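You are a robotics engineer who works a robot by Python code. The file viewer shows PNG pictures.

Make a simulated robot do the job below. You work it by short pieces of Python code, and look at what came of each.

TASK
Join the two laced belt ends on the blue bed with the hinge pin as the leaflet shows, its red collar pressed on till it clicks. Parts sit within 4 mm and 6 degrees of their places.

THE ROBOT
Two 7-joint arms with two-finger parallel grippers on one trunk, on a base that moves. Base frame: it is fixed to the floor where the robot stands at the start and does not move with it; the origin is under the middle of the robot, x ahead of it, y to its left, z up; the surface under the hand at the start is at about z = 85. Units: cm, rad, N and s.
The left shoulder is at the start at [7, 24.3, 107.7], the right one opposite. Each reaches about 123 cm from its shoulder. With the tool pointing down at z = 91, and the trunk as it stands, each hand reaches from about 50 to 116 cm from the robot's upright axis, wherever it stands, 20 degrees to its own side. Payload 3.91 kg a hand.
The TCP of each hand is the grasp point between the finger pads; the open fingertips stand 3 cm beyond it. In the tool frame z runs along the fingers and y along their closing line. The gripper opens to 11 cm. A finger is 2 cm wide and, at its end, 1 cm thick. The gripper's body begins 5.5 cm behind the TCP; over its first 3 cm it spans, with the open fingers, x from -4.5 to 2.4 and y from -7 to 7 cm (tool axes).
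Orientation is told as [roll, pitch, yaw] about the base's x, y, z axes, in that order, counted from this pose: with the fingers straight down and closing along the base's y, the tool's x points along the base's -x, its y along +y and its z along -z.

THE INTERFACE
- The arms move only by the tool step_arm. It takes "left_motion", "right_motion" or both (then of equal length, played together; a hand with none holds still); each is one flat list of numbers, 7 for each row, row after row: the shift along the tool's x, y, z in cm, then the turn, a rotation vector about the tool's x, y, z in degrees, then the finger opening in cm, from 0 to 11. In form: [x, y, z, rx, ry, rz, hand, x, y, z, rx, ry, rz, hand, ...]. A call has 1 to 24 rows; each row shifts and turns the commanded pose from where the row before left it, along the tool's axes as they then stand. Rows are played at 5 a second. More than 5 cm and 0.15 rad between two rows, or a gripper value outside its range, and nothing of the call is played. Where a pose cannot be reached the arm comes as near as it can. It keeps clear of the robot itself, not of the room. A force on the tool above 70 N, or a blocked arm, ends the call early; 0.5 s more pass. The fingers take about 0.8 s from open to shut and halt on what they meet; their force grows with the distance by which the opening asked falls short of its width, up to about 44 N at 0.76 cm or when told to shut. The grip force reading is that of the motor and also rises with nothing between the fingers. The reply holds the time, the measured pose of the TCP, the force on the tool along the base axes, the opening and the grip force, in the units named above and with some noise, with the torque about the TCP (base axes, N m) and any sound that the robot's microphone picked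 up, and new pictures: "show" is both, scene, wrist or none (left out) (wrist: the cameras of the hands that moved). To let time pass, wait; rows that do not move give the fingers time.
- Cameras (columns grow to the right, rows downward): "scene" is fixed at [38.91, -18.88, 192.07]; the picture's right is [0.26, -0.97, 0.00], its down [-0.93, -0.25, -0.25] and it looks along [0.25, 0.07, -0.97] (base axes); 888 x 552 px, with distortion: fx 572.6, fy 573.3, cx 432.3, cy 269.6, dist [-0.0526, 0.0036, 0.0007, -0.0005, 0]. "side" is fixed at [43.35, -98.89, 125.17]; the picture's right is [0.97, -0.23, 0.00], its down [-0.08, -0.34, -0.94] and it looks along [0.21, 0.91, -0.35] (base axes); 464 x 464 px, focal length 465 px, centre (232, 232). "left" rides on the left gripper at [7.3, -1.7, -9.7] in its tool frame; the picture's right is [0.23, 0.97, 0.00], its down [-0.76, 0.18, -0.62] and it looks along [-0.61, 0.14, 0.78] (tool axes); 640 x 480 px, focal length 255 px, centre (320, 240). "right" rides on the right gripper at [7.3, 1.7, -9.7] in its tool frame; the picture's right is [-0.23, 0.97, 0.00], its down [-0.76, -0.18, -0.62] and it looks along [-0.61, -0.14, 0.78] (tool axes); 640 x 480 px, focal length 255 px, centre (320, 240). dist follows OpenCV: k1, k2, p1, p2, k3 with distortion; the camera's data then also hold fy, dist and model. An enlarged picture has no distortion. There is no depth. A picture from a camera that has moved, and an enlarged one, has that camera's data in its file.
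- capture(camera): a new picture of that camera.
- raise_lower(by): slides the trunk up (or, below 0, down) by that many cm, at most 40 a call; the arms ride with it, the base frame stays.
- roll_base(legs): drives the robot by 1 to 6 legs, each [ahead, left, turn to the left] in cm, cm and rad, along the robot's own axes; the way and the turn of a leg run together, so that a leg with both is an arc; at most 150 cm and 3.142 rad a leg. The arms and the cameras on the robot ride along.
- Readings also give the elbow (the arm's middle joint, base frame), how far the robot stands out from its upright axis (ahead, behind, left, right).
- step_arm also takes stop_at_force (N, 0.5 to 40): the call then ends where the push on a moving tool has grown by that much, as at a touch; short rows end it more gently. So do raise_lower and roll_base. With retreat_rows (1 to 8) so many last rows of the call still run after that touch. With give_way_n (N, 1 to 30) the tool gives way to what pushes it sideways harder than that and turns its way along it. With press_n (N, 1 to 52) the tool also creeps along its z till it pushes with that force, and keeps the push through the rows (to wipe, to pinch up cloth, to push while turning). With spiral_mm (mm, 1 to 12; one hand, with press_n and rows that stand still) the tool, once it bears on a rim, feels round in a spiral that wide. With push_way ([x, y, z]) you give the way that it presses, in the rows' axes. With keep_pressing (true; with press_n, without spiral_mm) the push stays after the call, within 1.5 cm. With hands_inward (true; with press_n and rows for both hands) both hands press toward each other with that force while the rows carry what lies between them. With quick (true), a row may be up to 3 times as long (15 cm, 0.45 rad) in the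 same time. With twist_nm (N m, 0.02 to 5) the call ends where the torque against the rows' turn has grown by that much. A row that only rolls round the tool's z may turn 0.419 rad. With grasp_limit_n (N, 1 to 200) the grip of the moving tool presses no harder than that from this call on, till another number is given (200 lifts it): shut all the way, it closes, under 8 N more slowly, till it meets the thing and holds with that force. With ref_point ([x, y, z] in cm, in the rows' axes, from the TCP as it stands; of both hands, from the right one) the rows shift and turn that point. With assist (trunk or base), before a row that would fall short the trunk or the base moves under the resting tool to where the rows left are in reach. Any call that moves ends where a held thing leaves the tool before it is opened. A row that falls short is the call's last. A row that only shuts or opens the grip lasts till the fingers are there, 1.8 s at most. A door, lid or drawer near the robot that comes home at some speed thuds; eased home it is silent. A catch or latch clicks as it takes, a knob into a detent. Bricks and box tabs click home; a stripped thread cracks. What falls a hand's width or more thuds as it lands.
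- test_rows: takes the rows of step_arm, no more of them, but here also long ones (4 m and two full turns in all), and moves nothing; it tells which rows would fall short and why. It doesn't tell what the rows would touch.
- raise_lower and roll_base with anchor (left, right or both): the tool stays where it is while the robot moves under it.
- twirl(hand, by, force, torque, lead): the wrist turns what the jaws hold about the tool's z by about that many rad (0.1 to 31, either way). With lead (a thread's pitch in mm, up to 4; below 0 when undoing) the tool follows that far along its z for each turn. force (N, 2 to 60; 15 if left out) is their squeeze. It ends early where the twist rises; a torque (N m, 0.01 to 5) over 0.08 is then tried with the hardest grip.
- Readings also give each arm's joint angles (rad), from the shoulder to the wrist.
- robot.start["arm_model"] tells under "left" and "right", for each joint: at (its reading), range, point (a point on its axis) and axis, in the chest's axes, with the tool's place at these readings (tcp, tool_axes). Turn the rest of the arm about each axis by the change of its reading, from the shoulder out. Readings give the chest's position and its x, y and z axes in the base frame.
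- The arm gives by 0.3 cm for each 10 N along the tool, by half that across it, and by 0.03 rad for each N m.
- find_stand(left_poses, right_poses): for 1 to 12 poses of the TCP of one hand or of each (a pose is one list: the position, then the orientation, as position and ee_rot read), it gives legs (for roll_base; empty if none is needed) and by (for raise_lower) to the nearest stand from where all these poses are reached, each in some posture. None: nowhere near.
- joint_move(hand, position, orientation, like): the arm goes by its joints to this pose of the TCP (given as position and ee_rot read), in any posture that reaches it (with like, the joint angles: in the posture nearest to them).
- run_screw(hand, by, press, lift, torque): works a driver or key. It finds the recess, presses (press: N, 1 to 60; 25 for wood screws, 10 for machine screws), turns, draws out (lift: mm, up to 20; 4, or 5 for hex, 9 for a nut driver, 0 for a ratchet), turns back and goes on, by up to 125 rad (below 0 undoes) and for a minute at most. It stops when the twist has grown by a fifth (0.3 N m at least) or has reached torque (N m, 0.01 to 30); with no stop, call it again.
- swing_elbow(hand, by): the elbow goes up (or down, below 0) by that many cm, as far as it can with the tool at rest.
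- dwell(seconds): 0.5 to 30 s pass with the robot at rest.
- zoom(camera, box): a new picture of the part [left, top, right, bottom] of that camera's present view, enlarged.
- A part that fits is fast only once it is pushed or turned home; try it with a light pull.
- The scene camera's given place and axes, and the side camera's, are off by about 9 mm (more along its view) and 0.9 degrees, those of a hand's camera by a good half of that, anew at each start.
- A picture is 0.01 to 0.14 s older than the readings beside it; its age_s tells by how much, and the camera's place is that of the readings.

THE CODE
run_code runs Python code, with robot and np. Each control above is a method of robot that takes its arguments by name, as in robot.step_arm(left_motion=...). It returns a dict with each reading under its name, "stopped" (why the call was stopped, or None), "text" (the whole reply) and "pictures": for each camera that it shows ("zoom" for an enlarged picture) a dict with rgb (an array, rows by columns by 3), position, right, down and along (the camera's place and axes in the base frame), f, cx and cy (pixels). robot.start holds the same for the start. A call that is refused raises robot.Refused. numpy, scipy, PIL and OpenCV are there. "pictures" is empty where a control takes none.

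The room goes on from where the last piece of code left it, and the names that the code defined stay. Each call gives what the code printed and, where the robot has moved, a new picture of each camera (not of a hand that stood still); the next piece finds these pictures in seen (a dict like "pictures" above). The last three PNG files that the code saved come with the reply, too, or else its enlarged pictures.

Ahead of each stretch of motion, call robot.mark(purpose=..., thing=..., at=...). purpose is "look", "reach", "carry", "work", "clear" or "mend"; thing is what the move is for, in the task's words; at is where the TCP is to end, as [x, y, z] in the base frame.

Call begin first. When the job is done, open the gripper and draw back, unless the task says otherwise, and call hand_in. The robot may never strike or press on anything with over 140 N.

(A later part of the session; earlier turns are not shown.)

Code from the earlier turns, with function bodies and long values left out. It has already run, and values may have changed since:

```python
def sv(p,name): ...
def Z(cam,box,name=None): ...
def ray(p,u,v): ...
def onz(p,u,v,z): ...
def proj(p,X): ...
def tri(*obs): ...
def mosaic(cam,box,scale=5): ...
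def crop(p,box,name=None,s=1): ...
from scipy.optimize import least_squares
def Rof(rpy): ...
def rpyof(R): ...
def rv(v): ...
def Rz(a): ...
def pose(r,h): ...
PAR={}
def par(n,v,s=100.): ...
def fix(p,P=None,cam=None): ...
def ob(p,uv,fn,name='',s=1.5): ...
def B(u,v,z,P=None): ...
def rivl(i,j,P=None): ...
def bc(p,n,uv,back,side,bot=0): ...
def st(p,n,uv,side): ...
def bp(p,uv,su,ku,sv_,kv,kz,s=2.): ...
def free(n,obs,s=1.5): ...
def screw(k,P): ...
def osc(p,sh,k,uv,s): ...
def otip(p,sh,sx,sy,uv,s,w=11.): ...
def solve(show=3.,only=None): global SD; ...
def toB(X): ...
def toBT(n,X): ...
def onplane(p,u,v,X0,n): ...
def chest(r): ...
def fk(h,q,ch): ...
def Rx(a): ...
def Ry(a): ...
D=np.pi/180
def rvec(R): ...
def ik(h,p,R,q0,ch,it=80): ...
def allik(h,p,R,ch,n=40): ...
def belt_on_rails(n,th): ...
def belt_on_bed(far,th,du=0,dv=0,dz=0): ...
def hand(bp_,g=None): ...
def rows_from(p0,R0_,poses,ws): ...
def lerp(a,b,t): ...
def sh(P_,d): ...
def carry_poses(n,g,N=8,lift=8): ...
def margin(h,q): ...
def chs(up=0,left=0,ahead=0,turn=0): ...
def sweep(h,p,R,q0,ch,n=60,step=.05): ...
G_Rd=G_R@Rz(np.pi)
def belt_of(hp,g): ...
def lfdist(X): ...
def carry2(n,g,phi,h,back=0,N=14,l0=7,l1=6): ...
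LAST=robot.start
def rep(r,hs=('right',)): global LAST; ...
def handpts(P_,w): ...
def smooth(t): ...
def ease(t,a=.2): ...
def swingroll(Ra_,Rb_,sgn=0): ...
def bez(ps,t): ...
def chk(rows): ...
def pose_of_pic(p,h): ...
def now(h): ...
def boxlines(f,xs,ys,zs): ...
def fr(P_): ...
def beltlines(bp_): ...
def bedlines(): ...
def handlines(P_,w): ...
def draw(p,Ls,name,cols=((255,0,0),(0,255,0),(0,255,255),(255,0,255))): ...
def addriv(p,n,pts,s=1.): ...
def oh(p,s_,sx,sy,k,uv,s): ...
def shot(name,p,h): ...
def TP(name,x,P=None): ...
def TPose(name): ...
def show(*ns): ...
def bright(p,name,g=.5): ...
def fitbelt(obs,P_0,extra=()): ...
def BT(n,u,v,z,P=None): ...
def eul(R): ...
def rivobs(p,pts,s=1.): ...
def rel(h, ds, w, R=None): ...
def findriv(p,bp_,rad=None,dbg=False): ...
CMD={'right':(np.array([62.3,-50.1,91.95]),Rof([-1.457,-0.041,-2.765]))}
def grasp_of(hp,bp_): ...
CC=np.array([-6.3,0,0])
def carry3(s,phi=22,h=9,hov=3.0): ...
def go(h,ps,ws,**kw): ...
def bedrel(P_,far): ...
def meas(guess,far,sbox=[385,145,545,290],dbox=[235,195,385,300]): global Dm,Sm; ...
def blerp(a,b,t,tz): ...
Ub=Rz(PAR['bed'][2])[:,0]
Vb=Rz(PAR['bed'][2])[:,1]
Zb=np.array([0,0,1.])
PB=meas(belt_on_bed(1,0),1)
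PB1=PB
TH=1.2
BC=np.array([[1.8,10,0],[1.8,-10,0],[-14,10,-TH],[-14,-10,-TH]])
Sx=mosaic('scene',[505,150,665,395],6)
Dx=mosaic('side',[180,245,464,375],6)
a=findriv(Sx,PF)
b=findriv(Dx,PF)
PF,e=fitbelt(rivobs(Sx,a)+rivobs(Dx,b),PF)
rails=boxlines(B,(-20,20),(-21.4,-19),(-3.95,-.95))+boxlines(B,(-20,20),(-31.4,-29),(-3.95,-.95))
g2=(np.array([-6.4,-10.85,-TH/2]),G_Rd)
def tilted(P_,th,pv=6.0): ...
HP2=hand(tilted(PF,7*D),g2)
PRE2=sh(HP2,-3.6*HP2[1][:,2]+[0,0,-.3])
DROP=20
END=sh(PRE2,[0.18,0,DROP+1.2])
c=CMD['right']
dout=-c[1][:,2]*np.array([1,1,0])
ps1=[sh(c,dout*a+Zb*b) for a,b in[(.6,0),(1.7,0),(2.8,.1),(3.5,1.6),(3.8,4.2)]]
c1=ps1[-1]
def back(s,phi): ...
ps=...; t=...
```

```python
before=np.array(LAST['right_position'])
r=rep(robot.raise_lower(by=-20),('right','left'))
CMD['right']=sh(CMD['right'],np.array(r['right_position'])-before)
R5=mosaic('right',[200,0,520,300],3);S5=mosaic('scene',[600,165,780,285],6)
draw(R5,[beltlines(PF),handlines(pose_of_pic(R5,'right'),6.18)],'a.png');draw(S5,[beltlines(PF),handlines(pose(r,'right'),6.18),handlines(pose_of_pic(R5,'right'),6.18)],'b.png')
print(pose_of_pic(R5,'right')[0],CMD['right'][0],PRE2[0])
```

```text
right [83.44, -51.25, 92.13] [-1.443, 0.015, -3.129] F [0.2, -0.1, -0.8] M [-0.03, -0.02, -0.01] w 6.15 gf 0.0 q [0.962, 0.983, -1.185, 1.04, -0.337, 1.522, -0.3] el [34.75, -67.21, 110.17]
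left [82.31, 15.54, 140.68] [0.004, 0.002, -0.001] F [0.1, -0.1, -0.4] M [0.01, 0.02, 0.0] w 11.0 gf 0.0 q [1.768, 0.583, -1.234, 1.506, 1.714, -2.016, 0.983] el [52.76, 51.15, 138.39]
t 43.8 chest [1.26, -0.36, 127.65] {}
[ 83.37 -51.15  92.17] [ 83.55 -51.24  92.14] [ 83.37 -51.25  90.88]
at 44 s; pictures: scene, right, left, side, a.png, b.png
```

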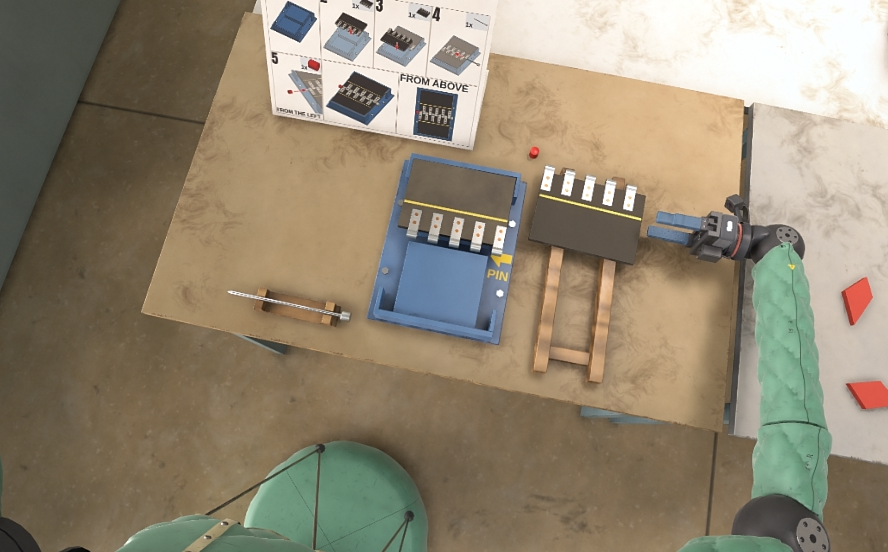

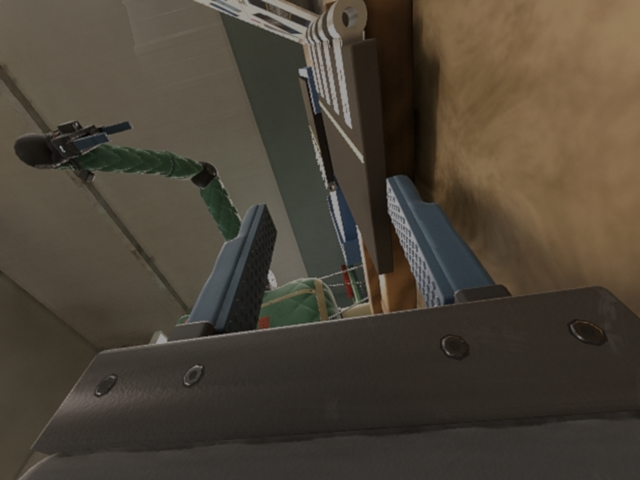

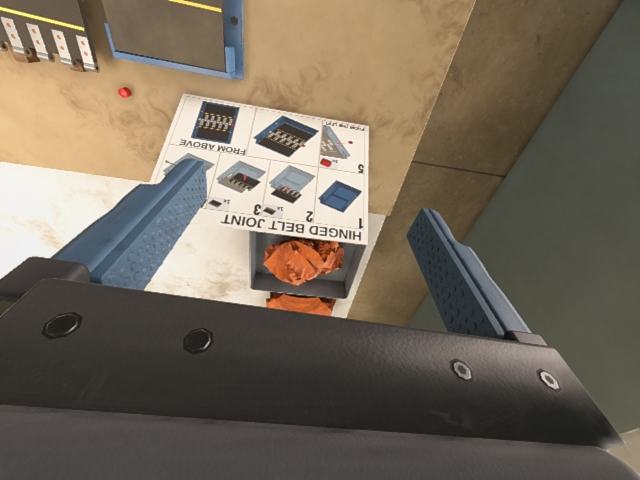

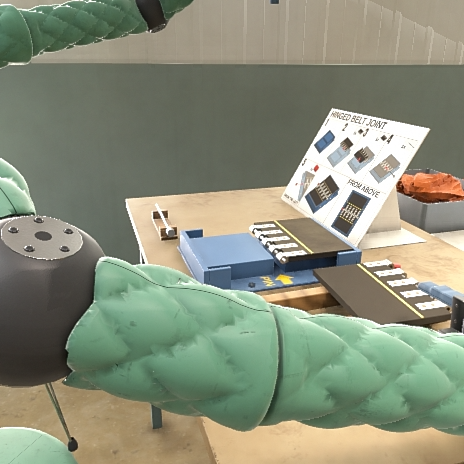

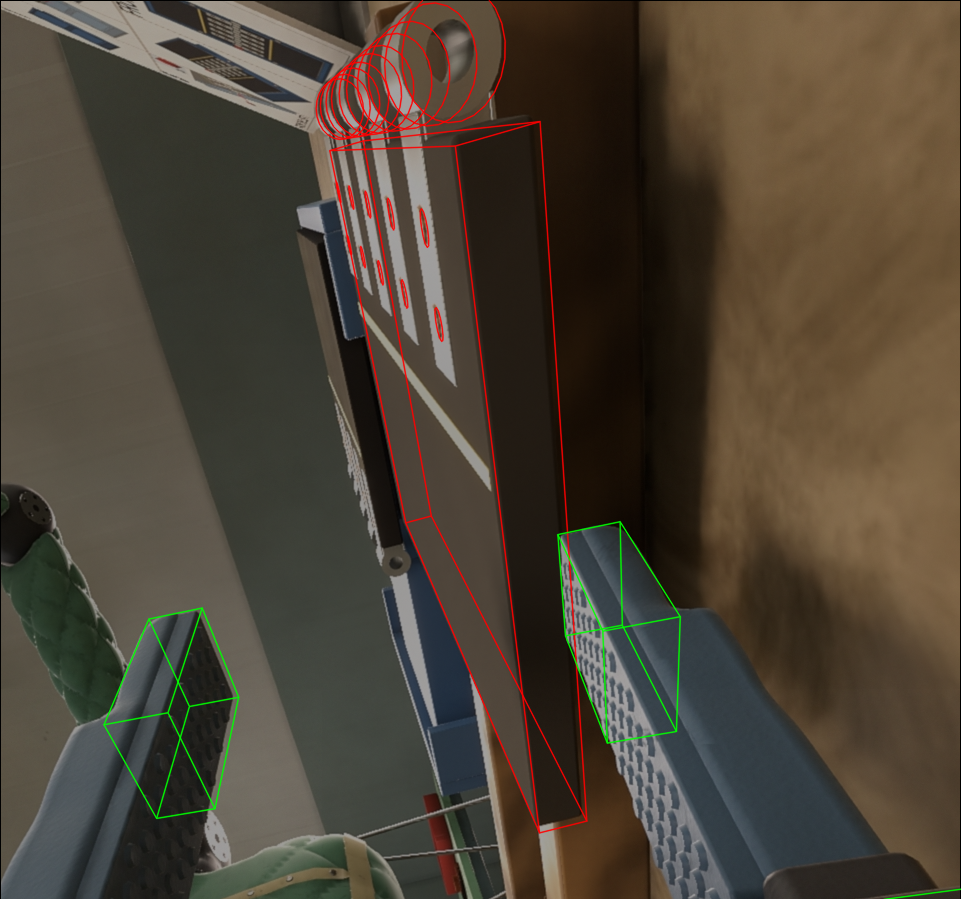

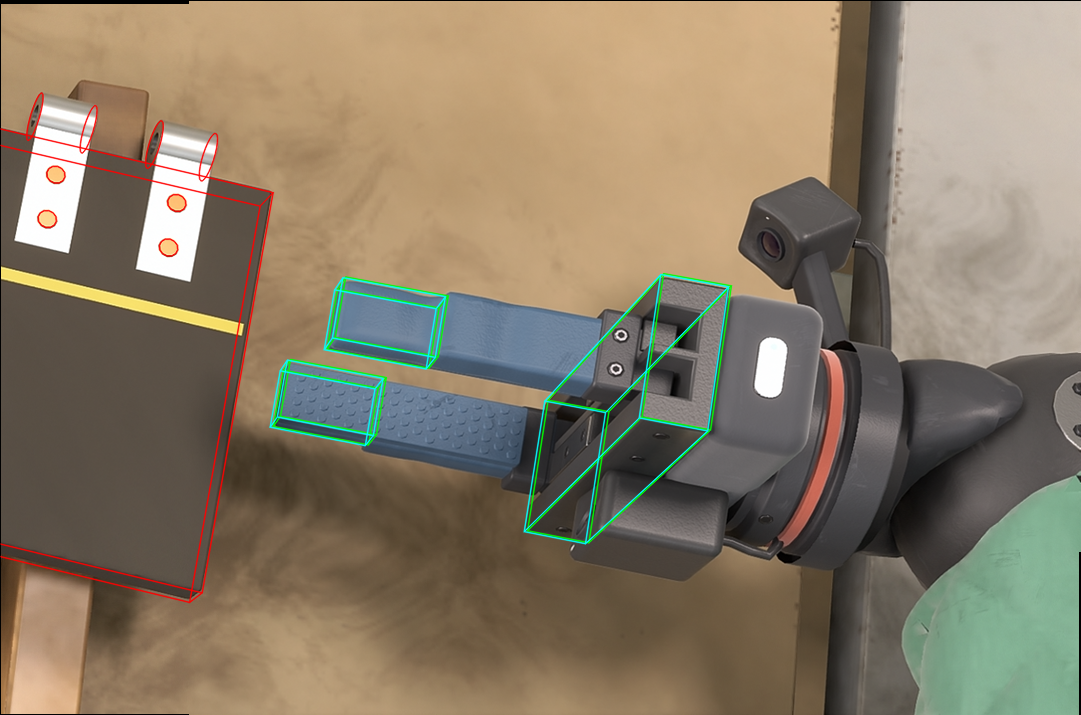

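```python
CMD['right']=((pose(LAST,'right')[0]+pose_of_pic(R5,'right')[0])/2,pose(LAST,'right')[1]);Pc=CMD['right']
PRE2=sh(HP2,-3.4*HP2[1][:,2]+[0,0,-0.5])
ps=[(bez([Pc[0],PRE2[0],PRE2[0]+.2*HP2[1][:,2],HP2[0]],t),lerp(Pc,HP2,t)[1]) for t in ease(np.linspace(0,1,8)[1:],.3)]
print([(PF[1].T@(fr(p)(1,3.1,3)-PF[0])).round(2).tolist() for p in ps])
r=go('right',ps,6.2,stop_at_force=5)
if not r['stopped']:
    r=go('right',[CMD['right']]*2,0)
Sx=mosaic('scene',[505,150,720,395],6)
a=findriv(Sx,tilted(PF,7*D));PB,e=fitbelt(rivobs(Sx,a),tilted(PF,7*D));print(PB[0],eul(PB[1]),e);print(grasp_of(pose(LAST,'right'),PB)[0])
draw(Sx,[beltlines(PB),rails],'a.png')
```

```text
[[-5.35, -11.58, -0.81], [-5.37, -11.48, -1.31], [-5.39, -11.2, -1.76], [-5.4, -10.62, -1.98], [-5.4, -9.59, -2.03], [-5.4, -8.49, -2.01], [-5.4, -8.05, -1.99]]
rows 7 max step 1.09 cm 0.001 rad
right [83.36, -47.66, 90.55] [-1.453, 0.012, -3.119] F [0.0, 0.7, -0.6] M [-0.03, 0.01, 0.0] w 6.15 gf 0.0 q [0.939, 0.962, -1.18, 1.077, -0.34, 1.477, -0.302] el [35.05, -66.78, 109.03]
t 46.3 chest [1.31, -0.33, 127.65] {"right joints allow a turn about the tool's z of": [3.665, -2.967]}
  aim [ 83.32 -47.67  90.74] [-1.448, 0.013, -3.126]
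rows 2 max step 0.00 cm 0.000 rad
right [83.33, -47.68, 90.58] [-1.45, 0.017, -3.121] F [0.2, -0.2, -0.4] M [-0.05, 0.02, 0.12] w 1.17 gf 43.7 q [0.939, 0.963, -1.18, 1.08, -0.344, 1.475, -0.305] el [34.86, -66.52, 109.31]
t 48.1 chest [1.47, -0.34, 127.52] {'left_mean force': [0.04, 0.15, -0.01], 'right_mean force': [-0.03, 0.27, -0.44], "right joints allow a turn about the tool's z of": [3.665, -2.967]}
  aim [ 83.32 -47.67  90.74] [-1.448, 0.013, -3.126]
[ 89.54 -36.7   90.1 ] [-6.43 -0.69  1.  ] 0.07916391192699679
[ -6.39 -10.87  -0.66]
at 48 s; pictures: scene, right, side, a.png
```

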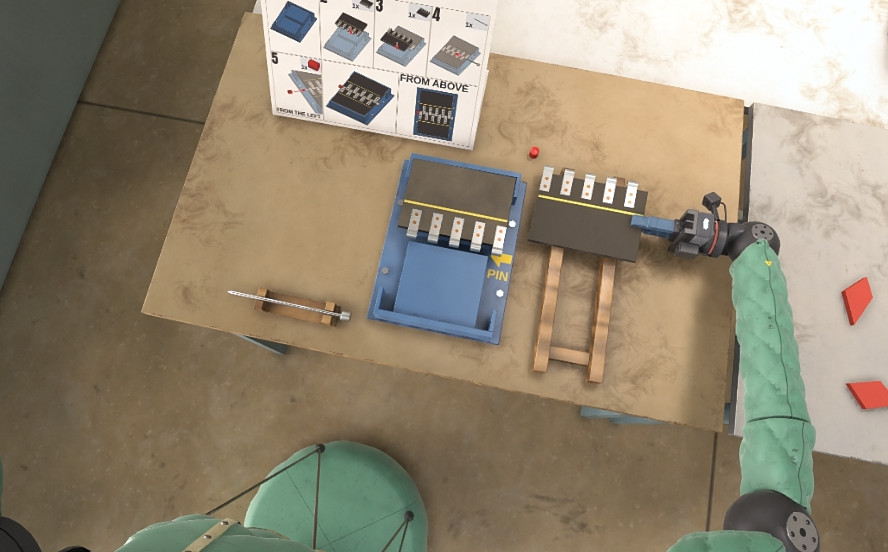

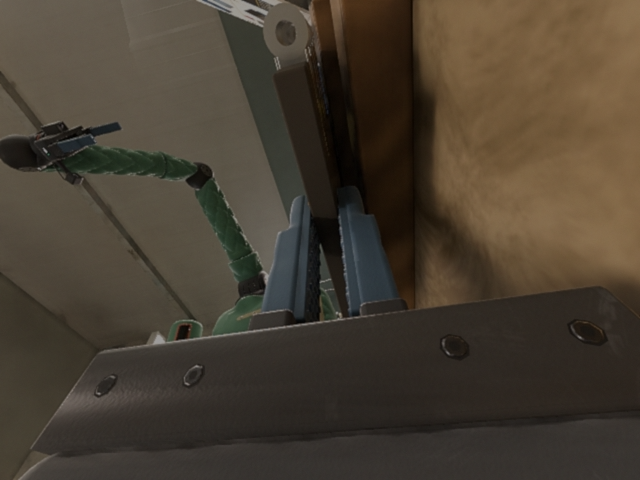

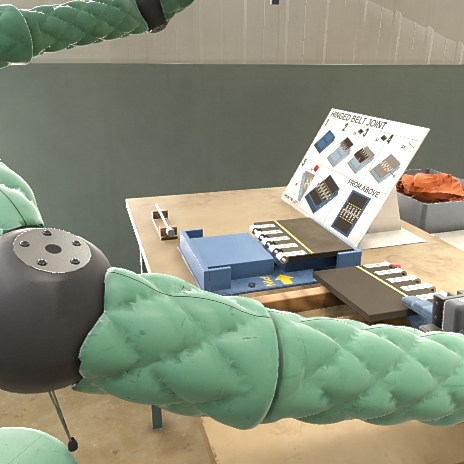

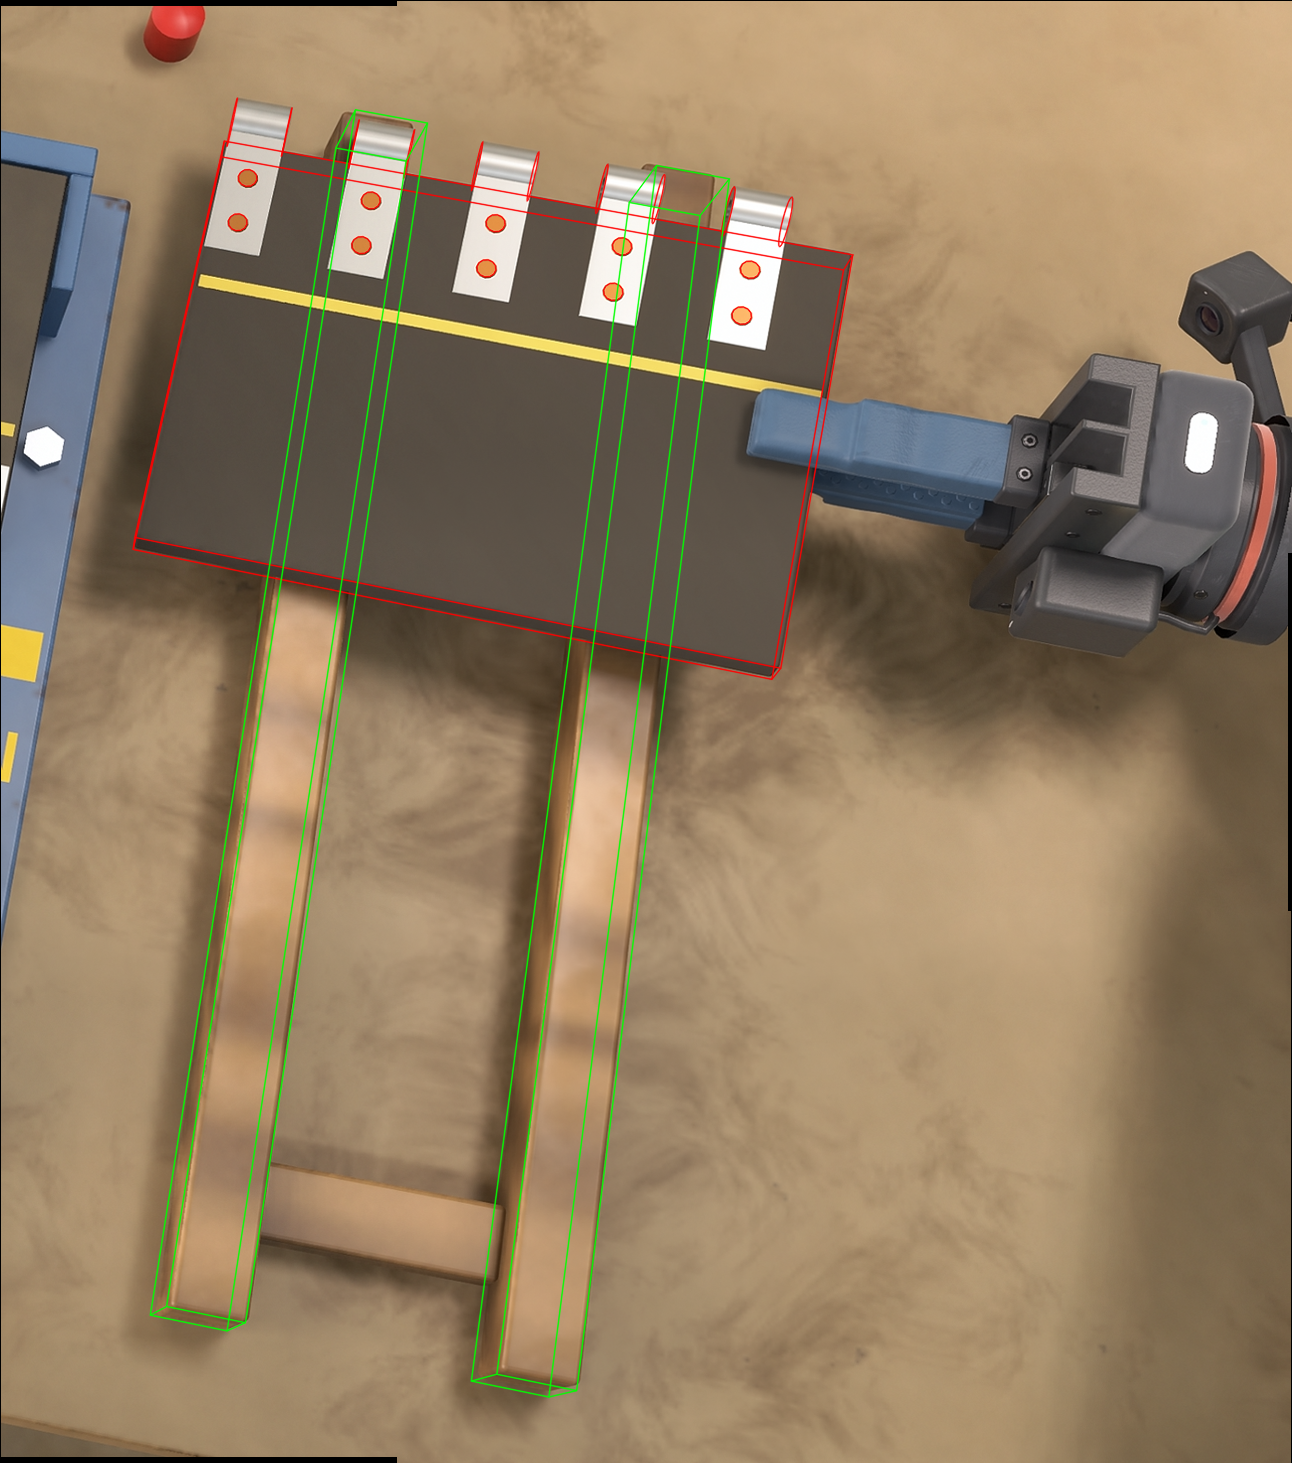

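```python
g2c=grasp_of(CMD['right'],PB)
T=belt_on_bed(0,9.6*D,du=.05,dv=.1,dz=2.6);A_=PB
ca=A_[0]+A_[1]@CC;cb=T[0]+T[1]@CC
ps=[]
for t in ease(np.linspace(0,1,19)[1:],.3):
    R=lerp(A_,T,smooth(t))[1];c=bez([ca,ca+[0,0,9],ca+[-3,0,8],cb+[0,-2,4],cb+[0,0,2],cb],t);b=(c-R@CC,R);ps.append(hand(b,g2c))
    X=b[0]+BC@b[1].T;print(toB(X[2]).round(1),end=' ')
t=robot.test_rows(right_motion=rows_from(*CMD['right'],ps,0))['text'];print(t)
robot.mark(purpose='carry',thing='second belt end',at=[float(x) for x in hand(belt_on_bed(0,9.6*D),g2c)[0]])
r=go('right',ps,0)
SB2=[365,195,530,350];DB2=[170,200,310,300]
PB=meas(T,0,SB2,DB2)
```

```text
[  3.6 -14.3  87.9] [  3.5 -14.3  88.9] [  3.4 -14.2  90.2] [  3.  -13.9  91.7] [  2.1 -13.2  93.1] [  0.5 -11.6  94.1] [-1.6 -9.2 94.7] [-4.1 -6.1 94.9] [-6.7 -2.7 94.8] [-9.2  0.8 94.6] [-11.4   4.1  94.1] [-13.1   6.7  93.6] [-14.2   8.6  92.9] [-14.7   9.6  92.3] [-14.9   9.9  91.8] [-14.9  10.   91.4] [-14.9  10.1  91.2] [-15.   10.1  91.1] every row is in reach
rows 18 max step 4.30 cm 0.009 rad
right [64.22, -24.18, 95.35] [-1.398, 0.004, -3.078] F [0.7, 0.5, -5.3] M [-0.61, -0.05, 0.04] w 1.17 gf 43.6 q [0.855, 1.166, -1.253, 1.902, -0.407, 0.876, -0.176] el [26.17, -72.57, 112.44]
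t 52.0 chest [1.31, -0.28, 127.61] {"right joints allow a turn about the tool's z of": [3.84, -3.316]}
  aim [ 64.25 -24.02  95.3 ] [-1.393, 0.001, -3.076]
scene 10 3 [-1.    0.26  5.03] [-10.33  -0.41  -0.42] 0.07
both 10 3 [-1.01  0.26  5.04] [-10.23  -0.34  -0.36] 0.29
low side back corner bot/top [-14.88   9.92   2.01] [-14.89  10.14   3.19] grip side back [-15.02  -9.66   5.54] pivots [-14.9    7.46   2.45] [-0.95  7.38  2.53]
at 52 s; pictures: scene, right, side, a.png, b.png
```

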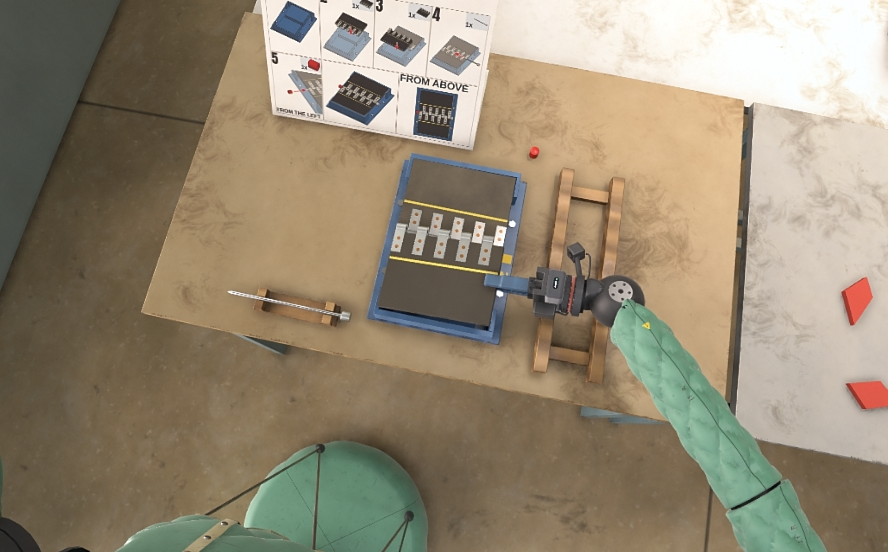

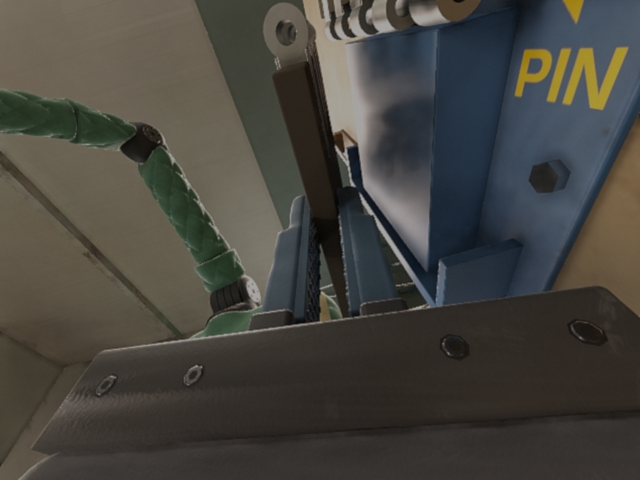

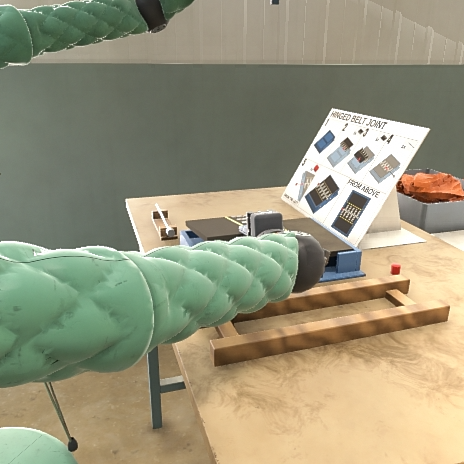

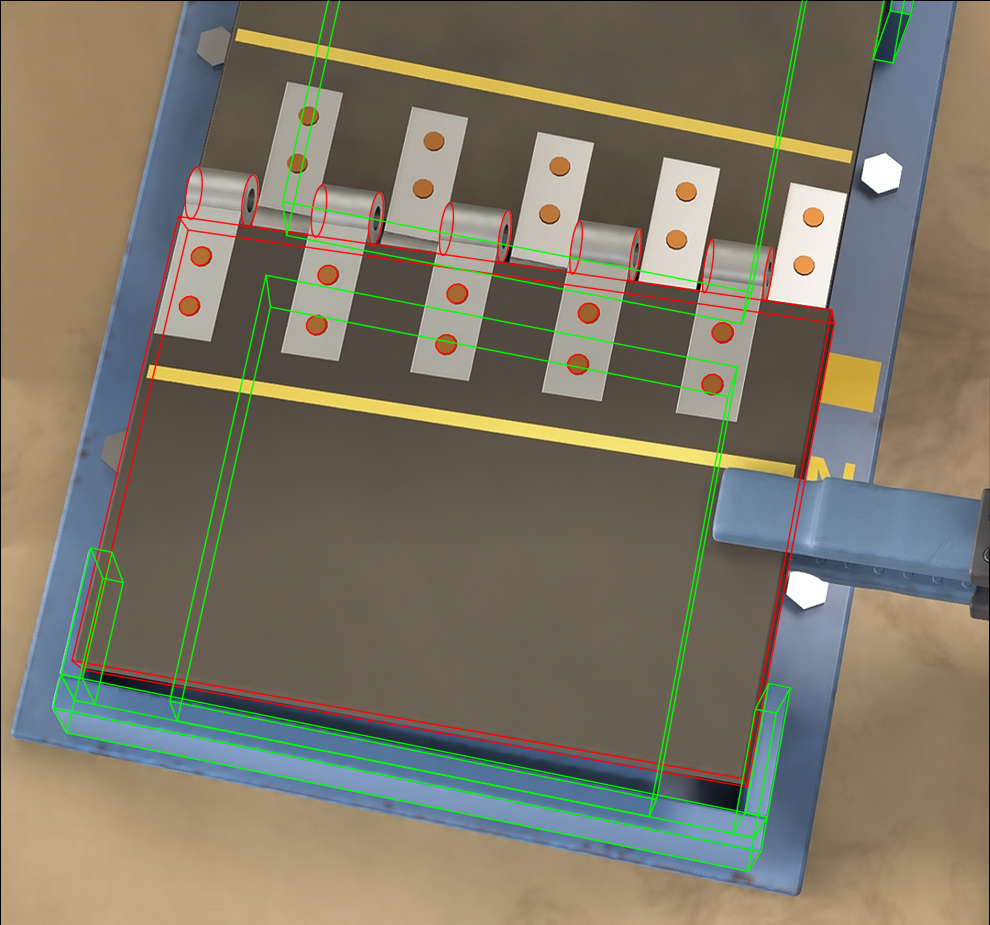

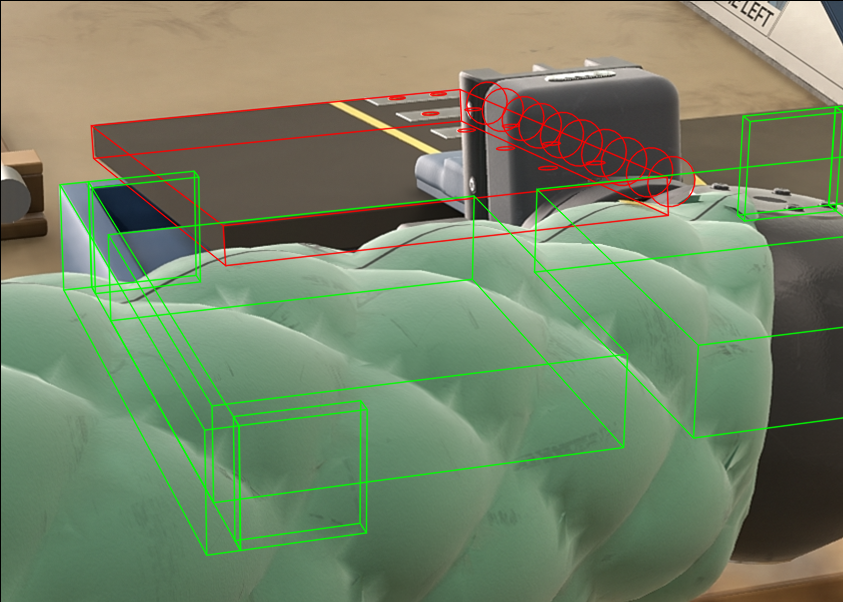

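```python
g2c=grasp_of(CMD['right'],PB)
def nb(th,du,dv,dz,yaw):
    b=belt_on_bed(0,th*D,du,dv,dz);piv=np.array([0,7.45,-TH]);R=Rz(yaw*D)@b[1];return b[0]+b[1]@piv-R@piv,R
seq=[nb(10.3,.06,.10,2.2,.25),nb(10.3,.06,.12,1.8,.3),nb(10.4,.06,.12,1.4,.3),nb(10.5,.06,.09,1.0,.25),nb(10.6,.05,.03,.6,.15),nb(10.7,.03,-.02,.25,.05)]
r=go('right',[hand(b,g2c) for b in seq],0,stop_at_force=5)
PB=meas(seq[-1],0,SB2,DB2)
a=findriv(Sm,PB1);P_,e=fitbelt(rivobs(Sm,a),PB1);q=bedrel(P_,1);print('first',q[0],eul(q[1]))
print('housing',toB(fr(pose(r,'right'))(0,5.55,-8)))
```

```text
rows 6 max step 0.40 cm 0.012 rad
STOPPED stopped in row 6 (right hand): the force on the tool changed by as much as was asked; the commanded pose now lies on the row's line, as far along as the tool got
right [64.38, -24.08, 93.43] [-1.415, -0.016, -3.067] F [0.0, -0.2, -2.3] M [-0.06, 0.15, -0.02] w 1.17 gf 44.0 q [0.831, 1.143, -1.251, 1.868, -0.393, 0.904, -0.197] el [27.12, -72.08, 111.02]
t 54.0 chest [1.31, -0.27, 127.61] {"right joints allow a turn about the tool's z of": [3.84, -3.316], 'stopped in row 6 (right hand)': "the force on the tool changed by as much as was asked; the commanded pose now lies on the row's line, as far along as the tool got"}
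  aim [ 64.37 -23.97  93.2 ] [-1.385, -0.004, -3.069]
scene 10 5 [-0.99  0.4   3.26] [-8.87  1.16  0.19] 0.09
both 10 5 [-1.    0.4   3.27] [-8.79  1.12  0.28] 0.61
low side back corner bot/top [-15.05   9.99   0.84] [-15.03  10.17   2.02] grip side back [-14.89  -9.68   3.88] pivots [-15.03   7.51   1.22] [-1.08  7.58  0.95]
first [-0.9  -0.17  1.29] [-0.09 -0.67 -0.42]
housing [ -7.22 -19.24  89.19]
at 54 s; pictures: scene, right, side, a.png, b.png
```

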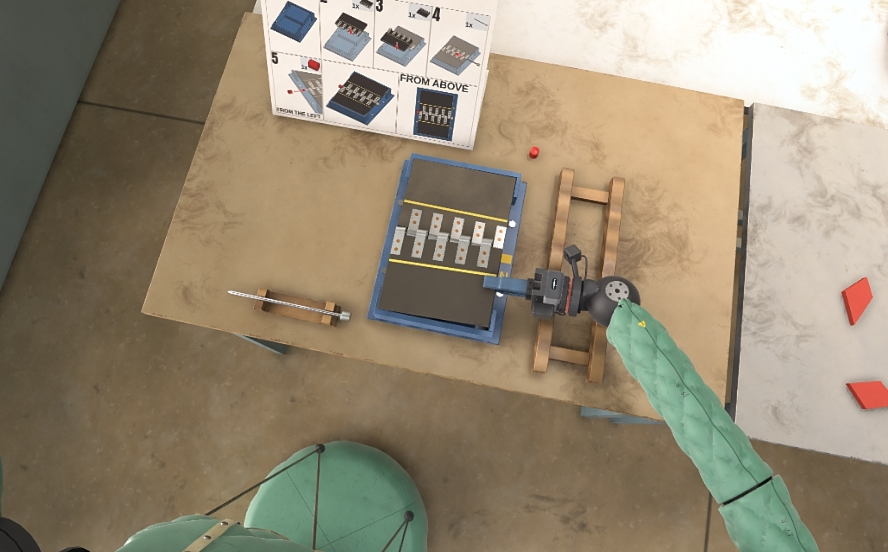

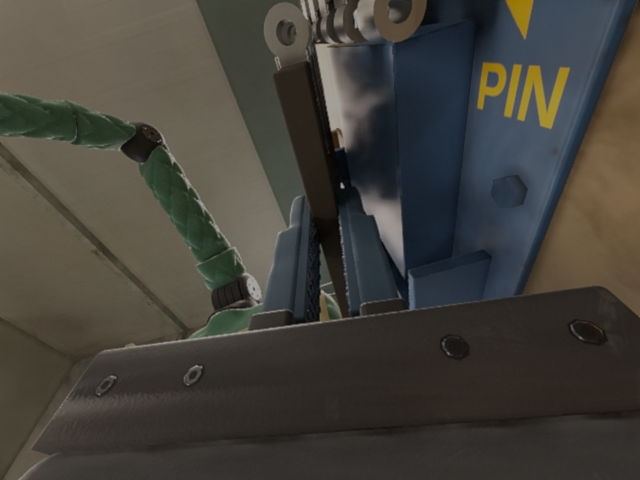

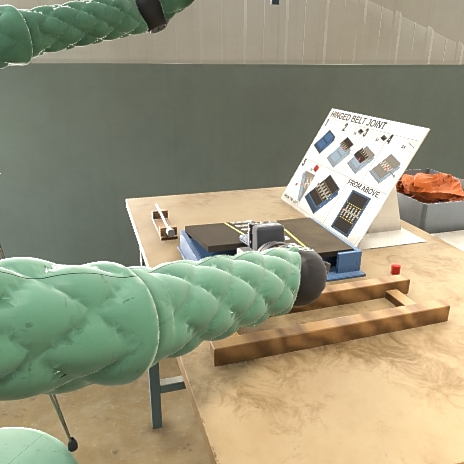

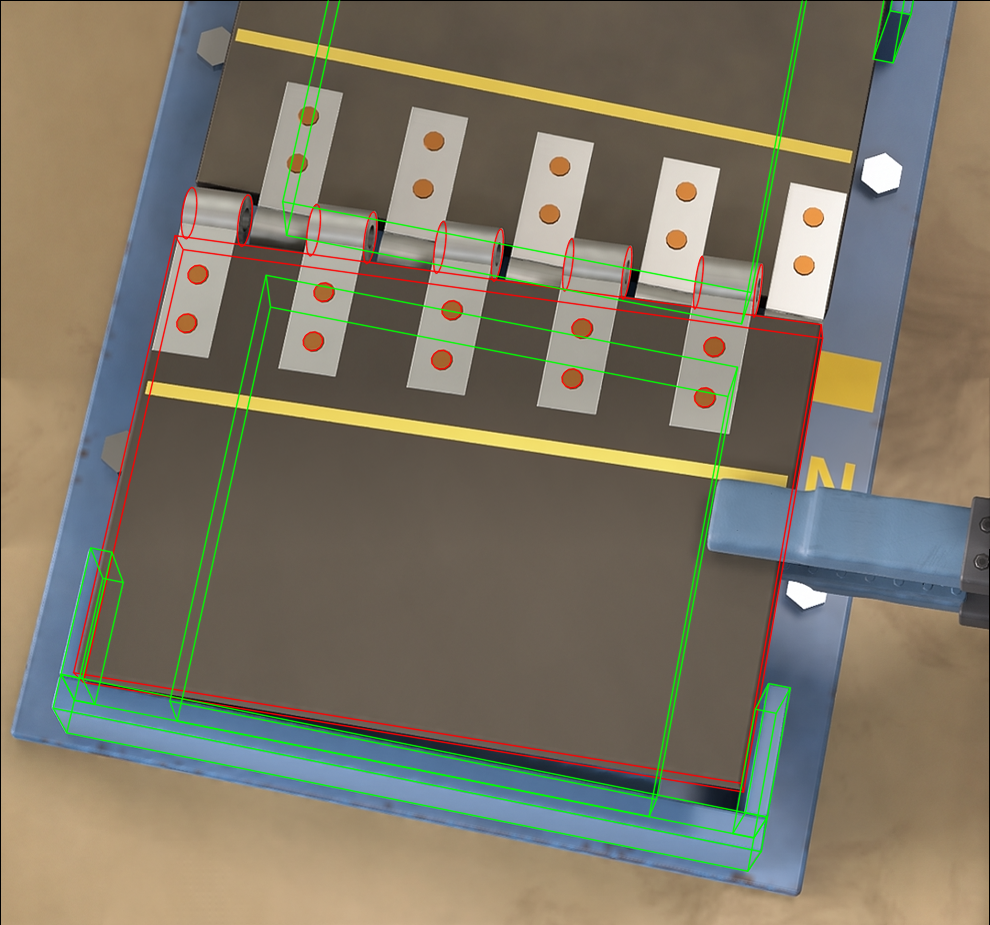

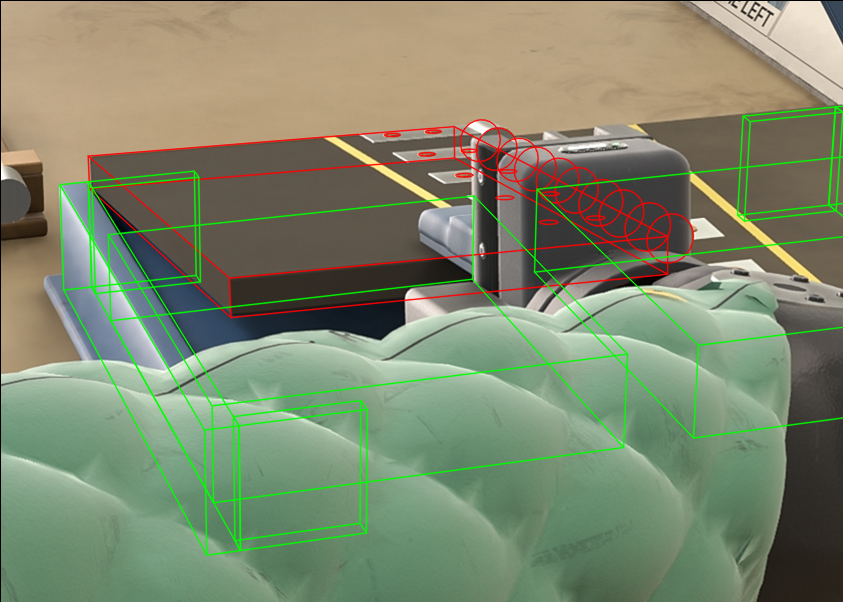

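```python
CMD['right']=lerp(hand(seq[4],g2c),hand(seq[5],g2c),.3)
seq=[nb(10.55,.12,.03,1.0,.1),nb(10.5,.22,.03,1.25,.1)]
r=go('right',[hand(b,g2c) for b in seq],0)
def meas2(guess):
    P_=meas(guess,0,SB2,DB2)
    a=findriv(Sm,PB1);Q,e=fitplanar(rivobs(Sm,a),1);print('first',Q,'housing',toB(fr(pose(LAST,'right'))(0,5.55,-8)))
    return P_
def planar(x,far):
    Rb=Rz(PAR['bed'][2]+(np.pi if far else 0));return B(0,0,0)+Rb@np.array([x[0],x[1],1.23]),Rb@Rz(x[2]*D)
def fitplanar(obs,far):
    o=least_squares(lambda x:np.concatenate([(proj(q,fr(planar(x,far))(*X))-uv)/s for q,X,uv,s in obs]),[-1,0,0],loss='soft_l1');return o.x,np.sqrt((o.fun**2).mean())
PB=meas2(seq[-1])
```

```text
rows 2 max step 0.49 cm 0.001 rad
right [64.48, -24.02, 94.21] [-1.388, -0.004, -3.062] F [-1.1, 0.0, -5.1] M [-0.6, -0.04, 0.04] w 1.18 gf 43.8 q [0.852, 1.147, -1.258, 1.878, -0.426, 0.894, -0.171] el [26.83, -72.17, 111.74]
t 54.7 chest [1.31, -0.26, 127.61] {"right joints allow a turn about the tool's z of": [3.84, -3.316]}
  aim [ 64.57 -23.93  94.14] [-1.388, -0.004, -3.068]
scene 10 4 [-0.81  0.51  3.67] [-10.78   0.05   0.45] 0.08
both 10 4 [-0.82  0.51  3.66] [-10.73   0.18   0.48] 0.74
low side back corner bot/top [-14.86   9.94   0.68] [-14.86  10.17   1.86] grip side back [-14.68  -9.61   4.38] pivots [-14.84   7.49   1.14] [-0.89  7.6   1.1 ]
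first [-0.92 -0.17 -0.48] housing [ -7.02 -19.29  90.21]
at 55 s; pictures: scene, right, side, a.png, b.png
```

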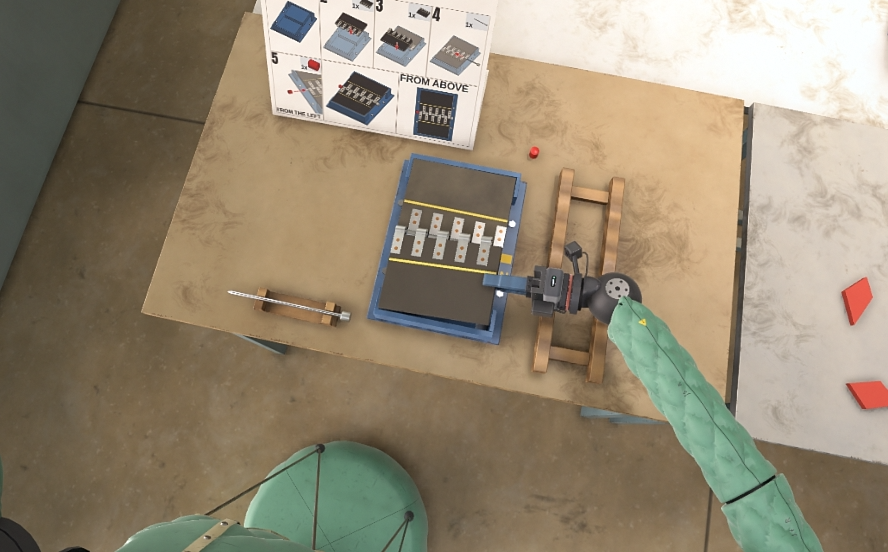

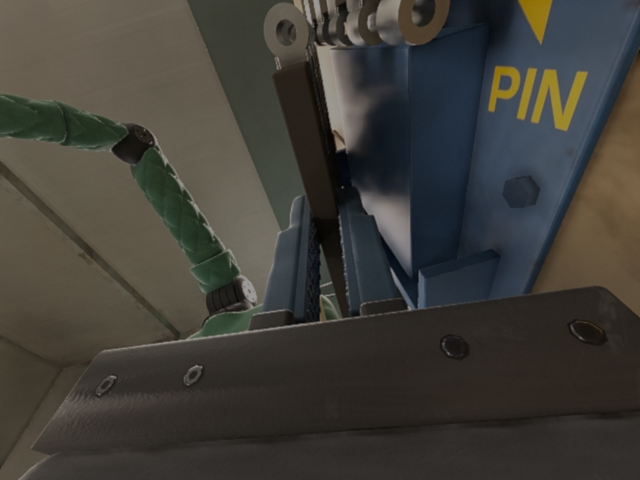

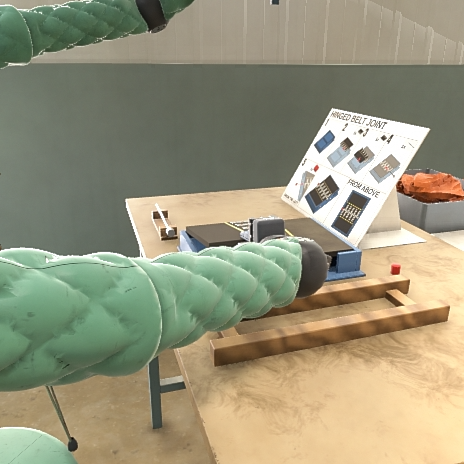

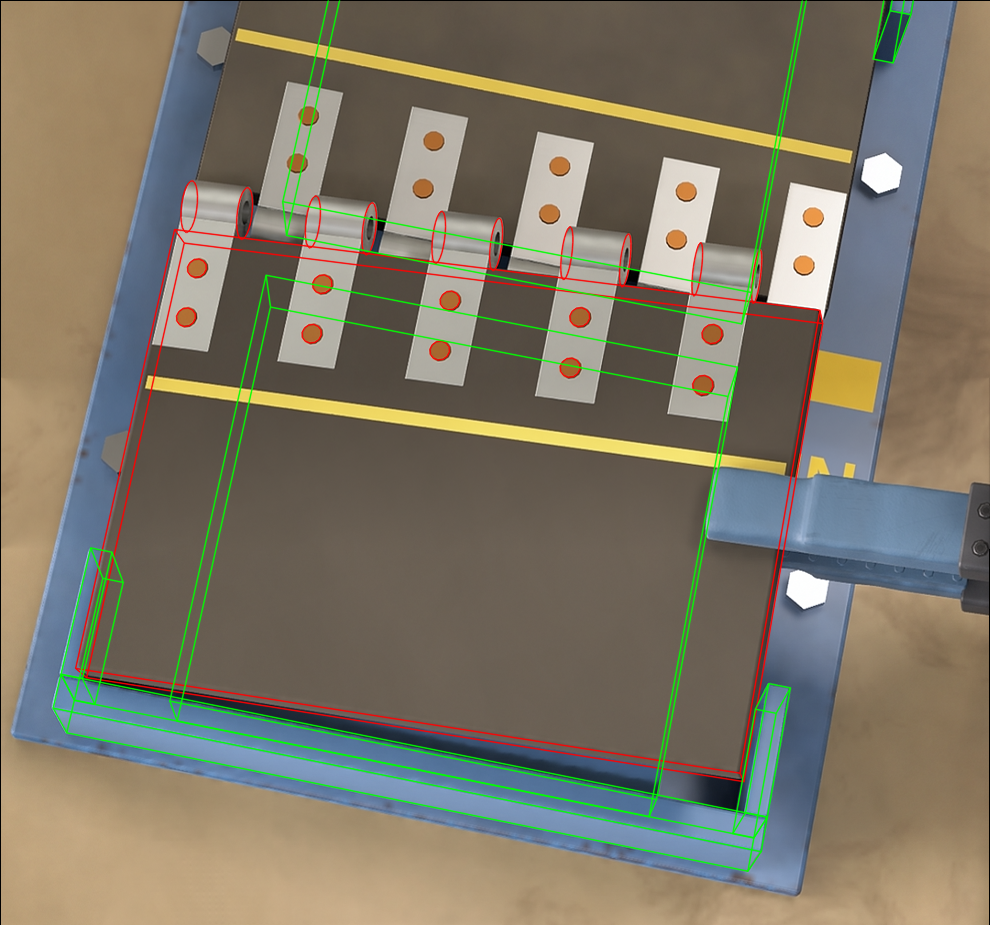

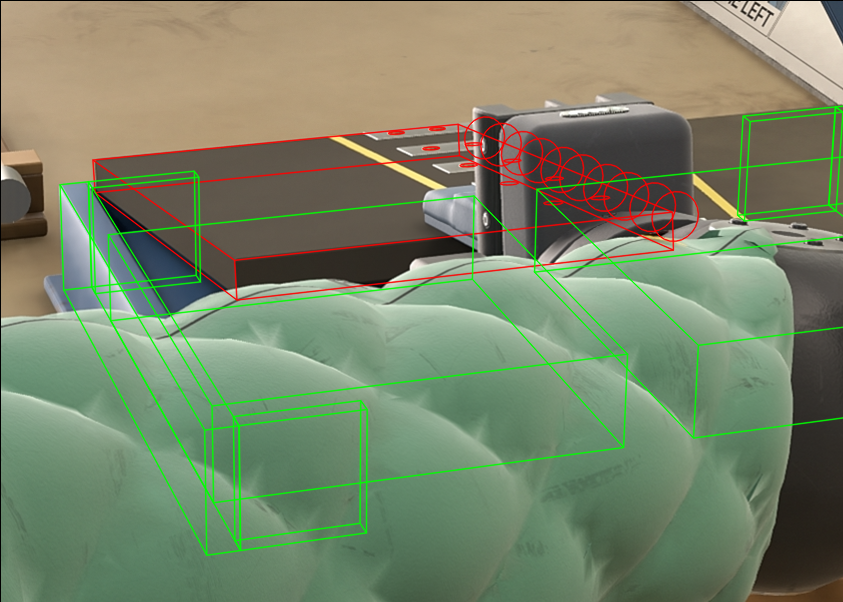

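```python
g2c=grasp_of(CMD['right'],PB)
seq=[nb(10.75,.10,.11,.85,.25),nb(10.7,.08,.05,.5,.05),nb(10.6,.05,0,.15,-.05),nb(10.5,.02,-.04,-.12,-.1)]
r=go('right',[hand(b,g2c) for b in seq],0,stop_at_force=7)
PB=meas2(seq[-1])
```

```text
rows 4 max step 0.39 cm 0.005 rad
right [64.28, -24.3, 92.76] [-1.418, 0.007, -3.076] F [0.3, -0.1, -0.3] M [0.17, -0.31, 0.04] w 1.17 gf 43.7 q [0.81, 1.141, -1.241, 1.864, -0.391, 0.894, -0.232] el [26.42, -72.15, 110.69]
t 56.0 chest [1.26, -0.28, 127.62] {"right joints allow a turn about the tool's z of": [3.84, -3.316]}
  aim [ 64.3  -24.09  92.83] [-1.392, -0.001, -3.079]
scene 10 4 [-0.99  0.25  2.94] [-8.88 -0.84 -0.01] 0.09
both 10 4 [-0.97  0.26  2.86] [-8.66 -1.05  0.12] 0.92
low side back corner bot/top [-14.89   9.89  -0.08] [-14.91  10.07   1.11] grip side back [-14.9   -9.79   2.92] pivots [-14.89   7.42   0.3 ] [-0.94  7.44  0.56]
first [-0.91 -0.17 -0.44] housing [ -7.32 -19.44  88.49]
at 56 s; pictures: scene, right, side, a.png, b.png
```

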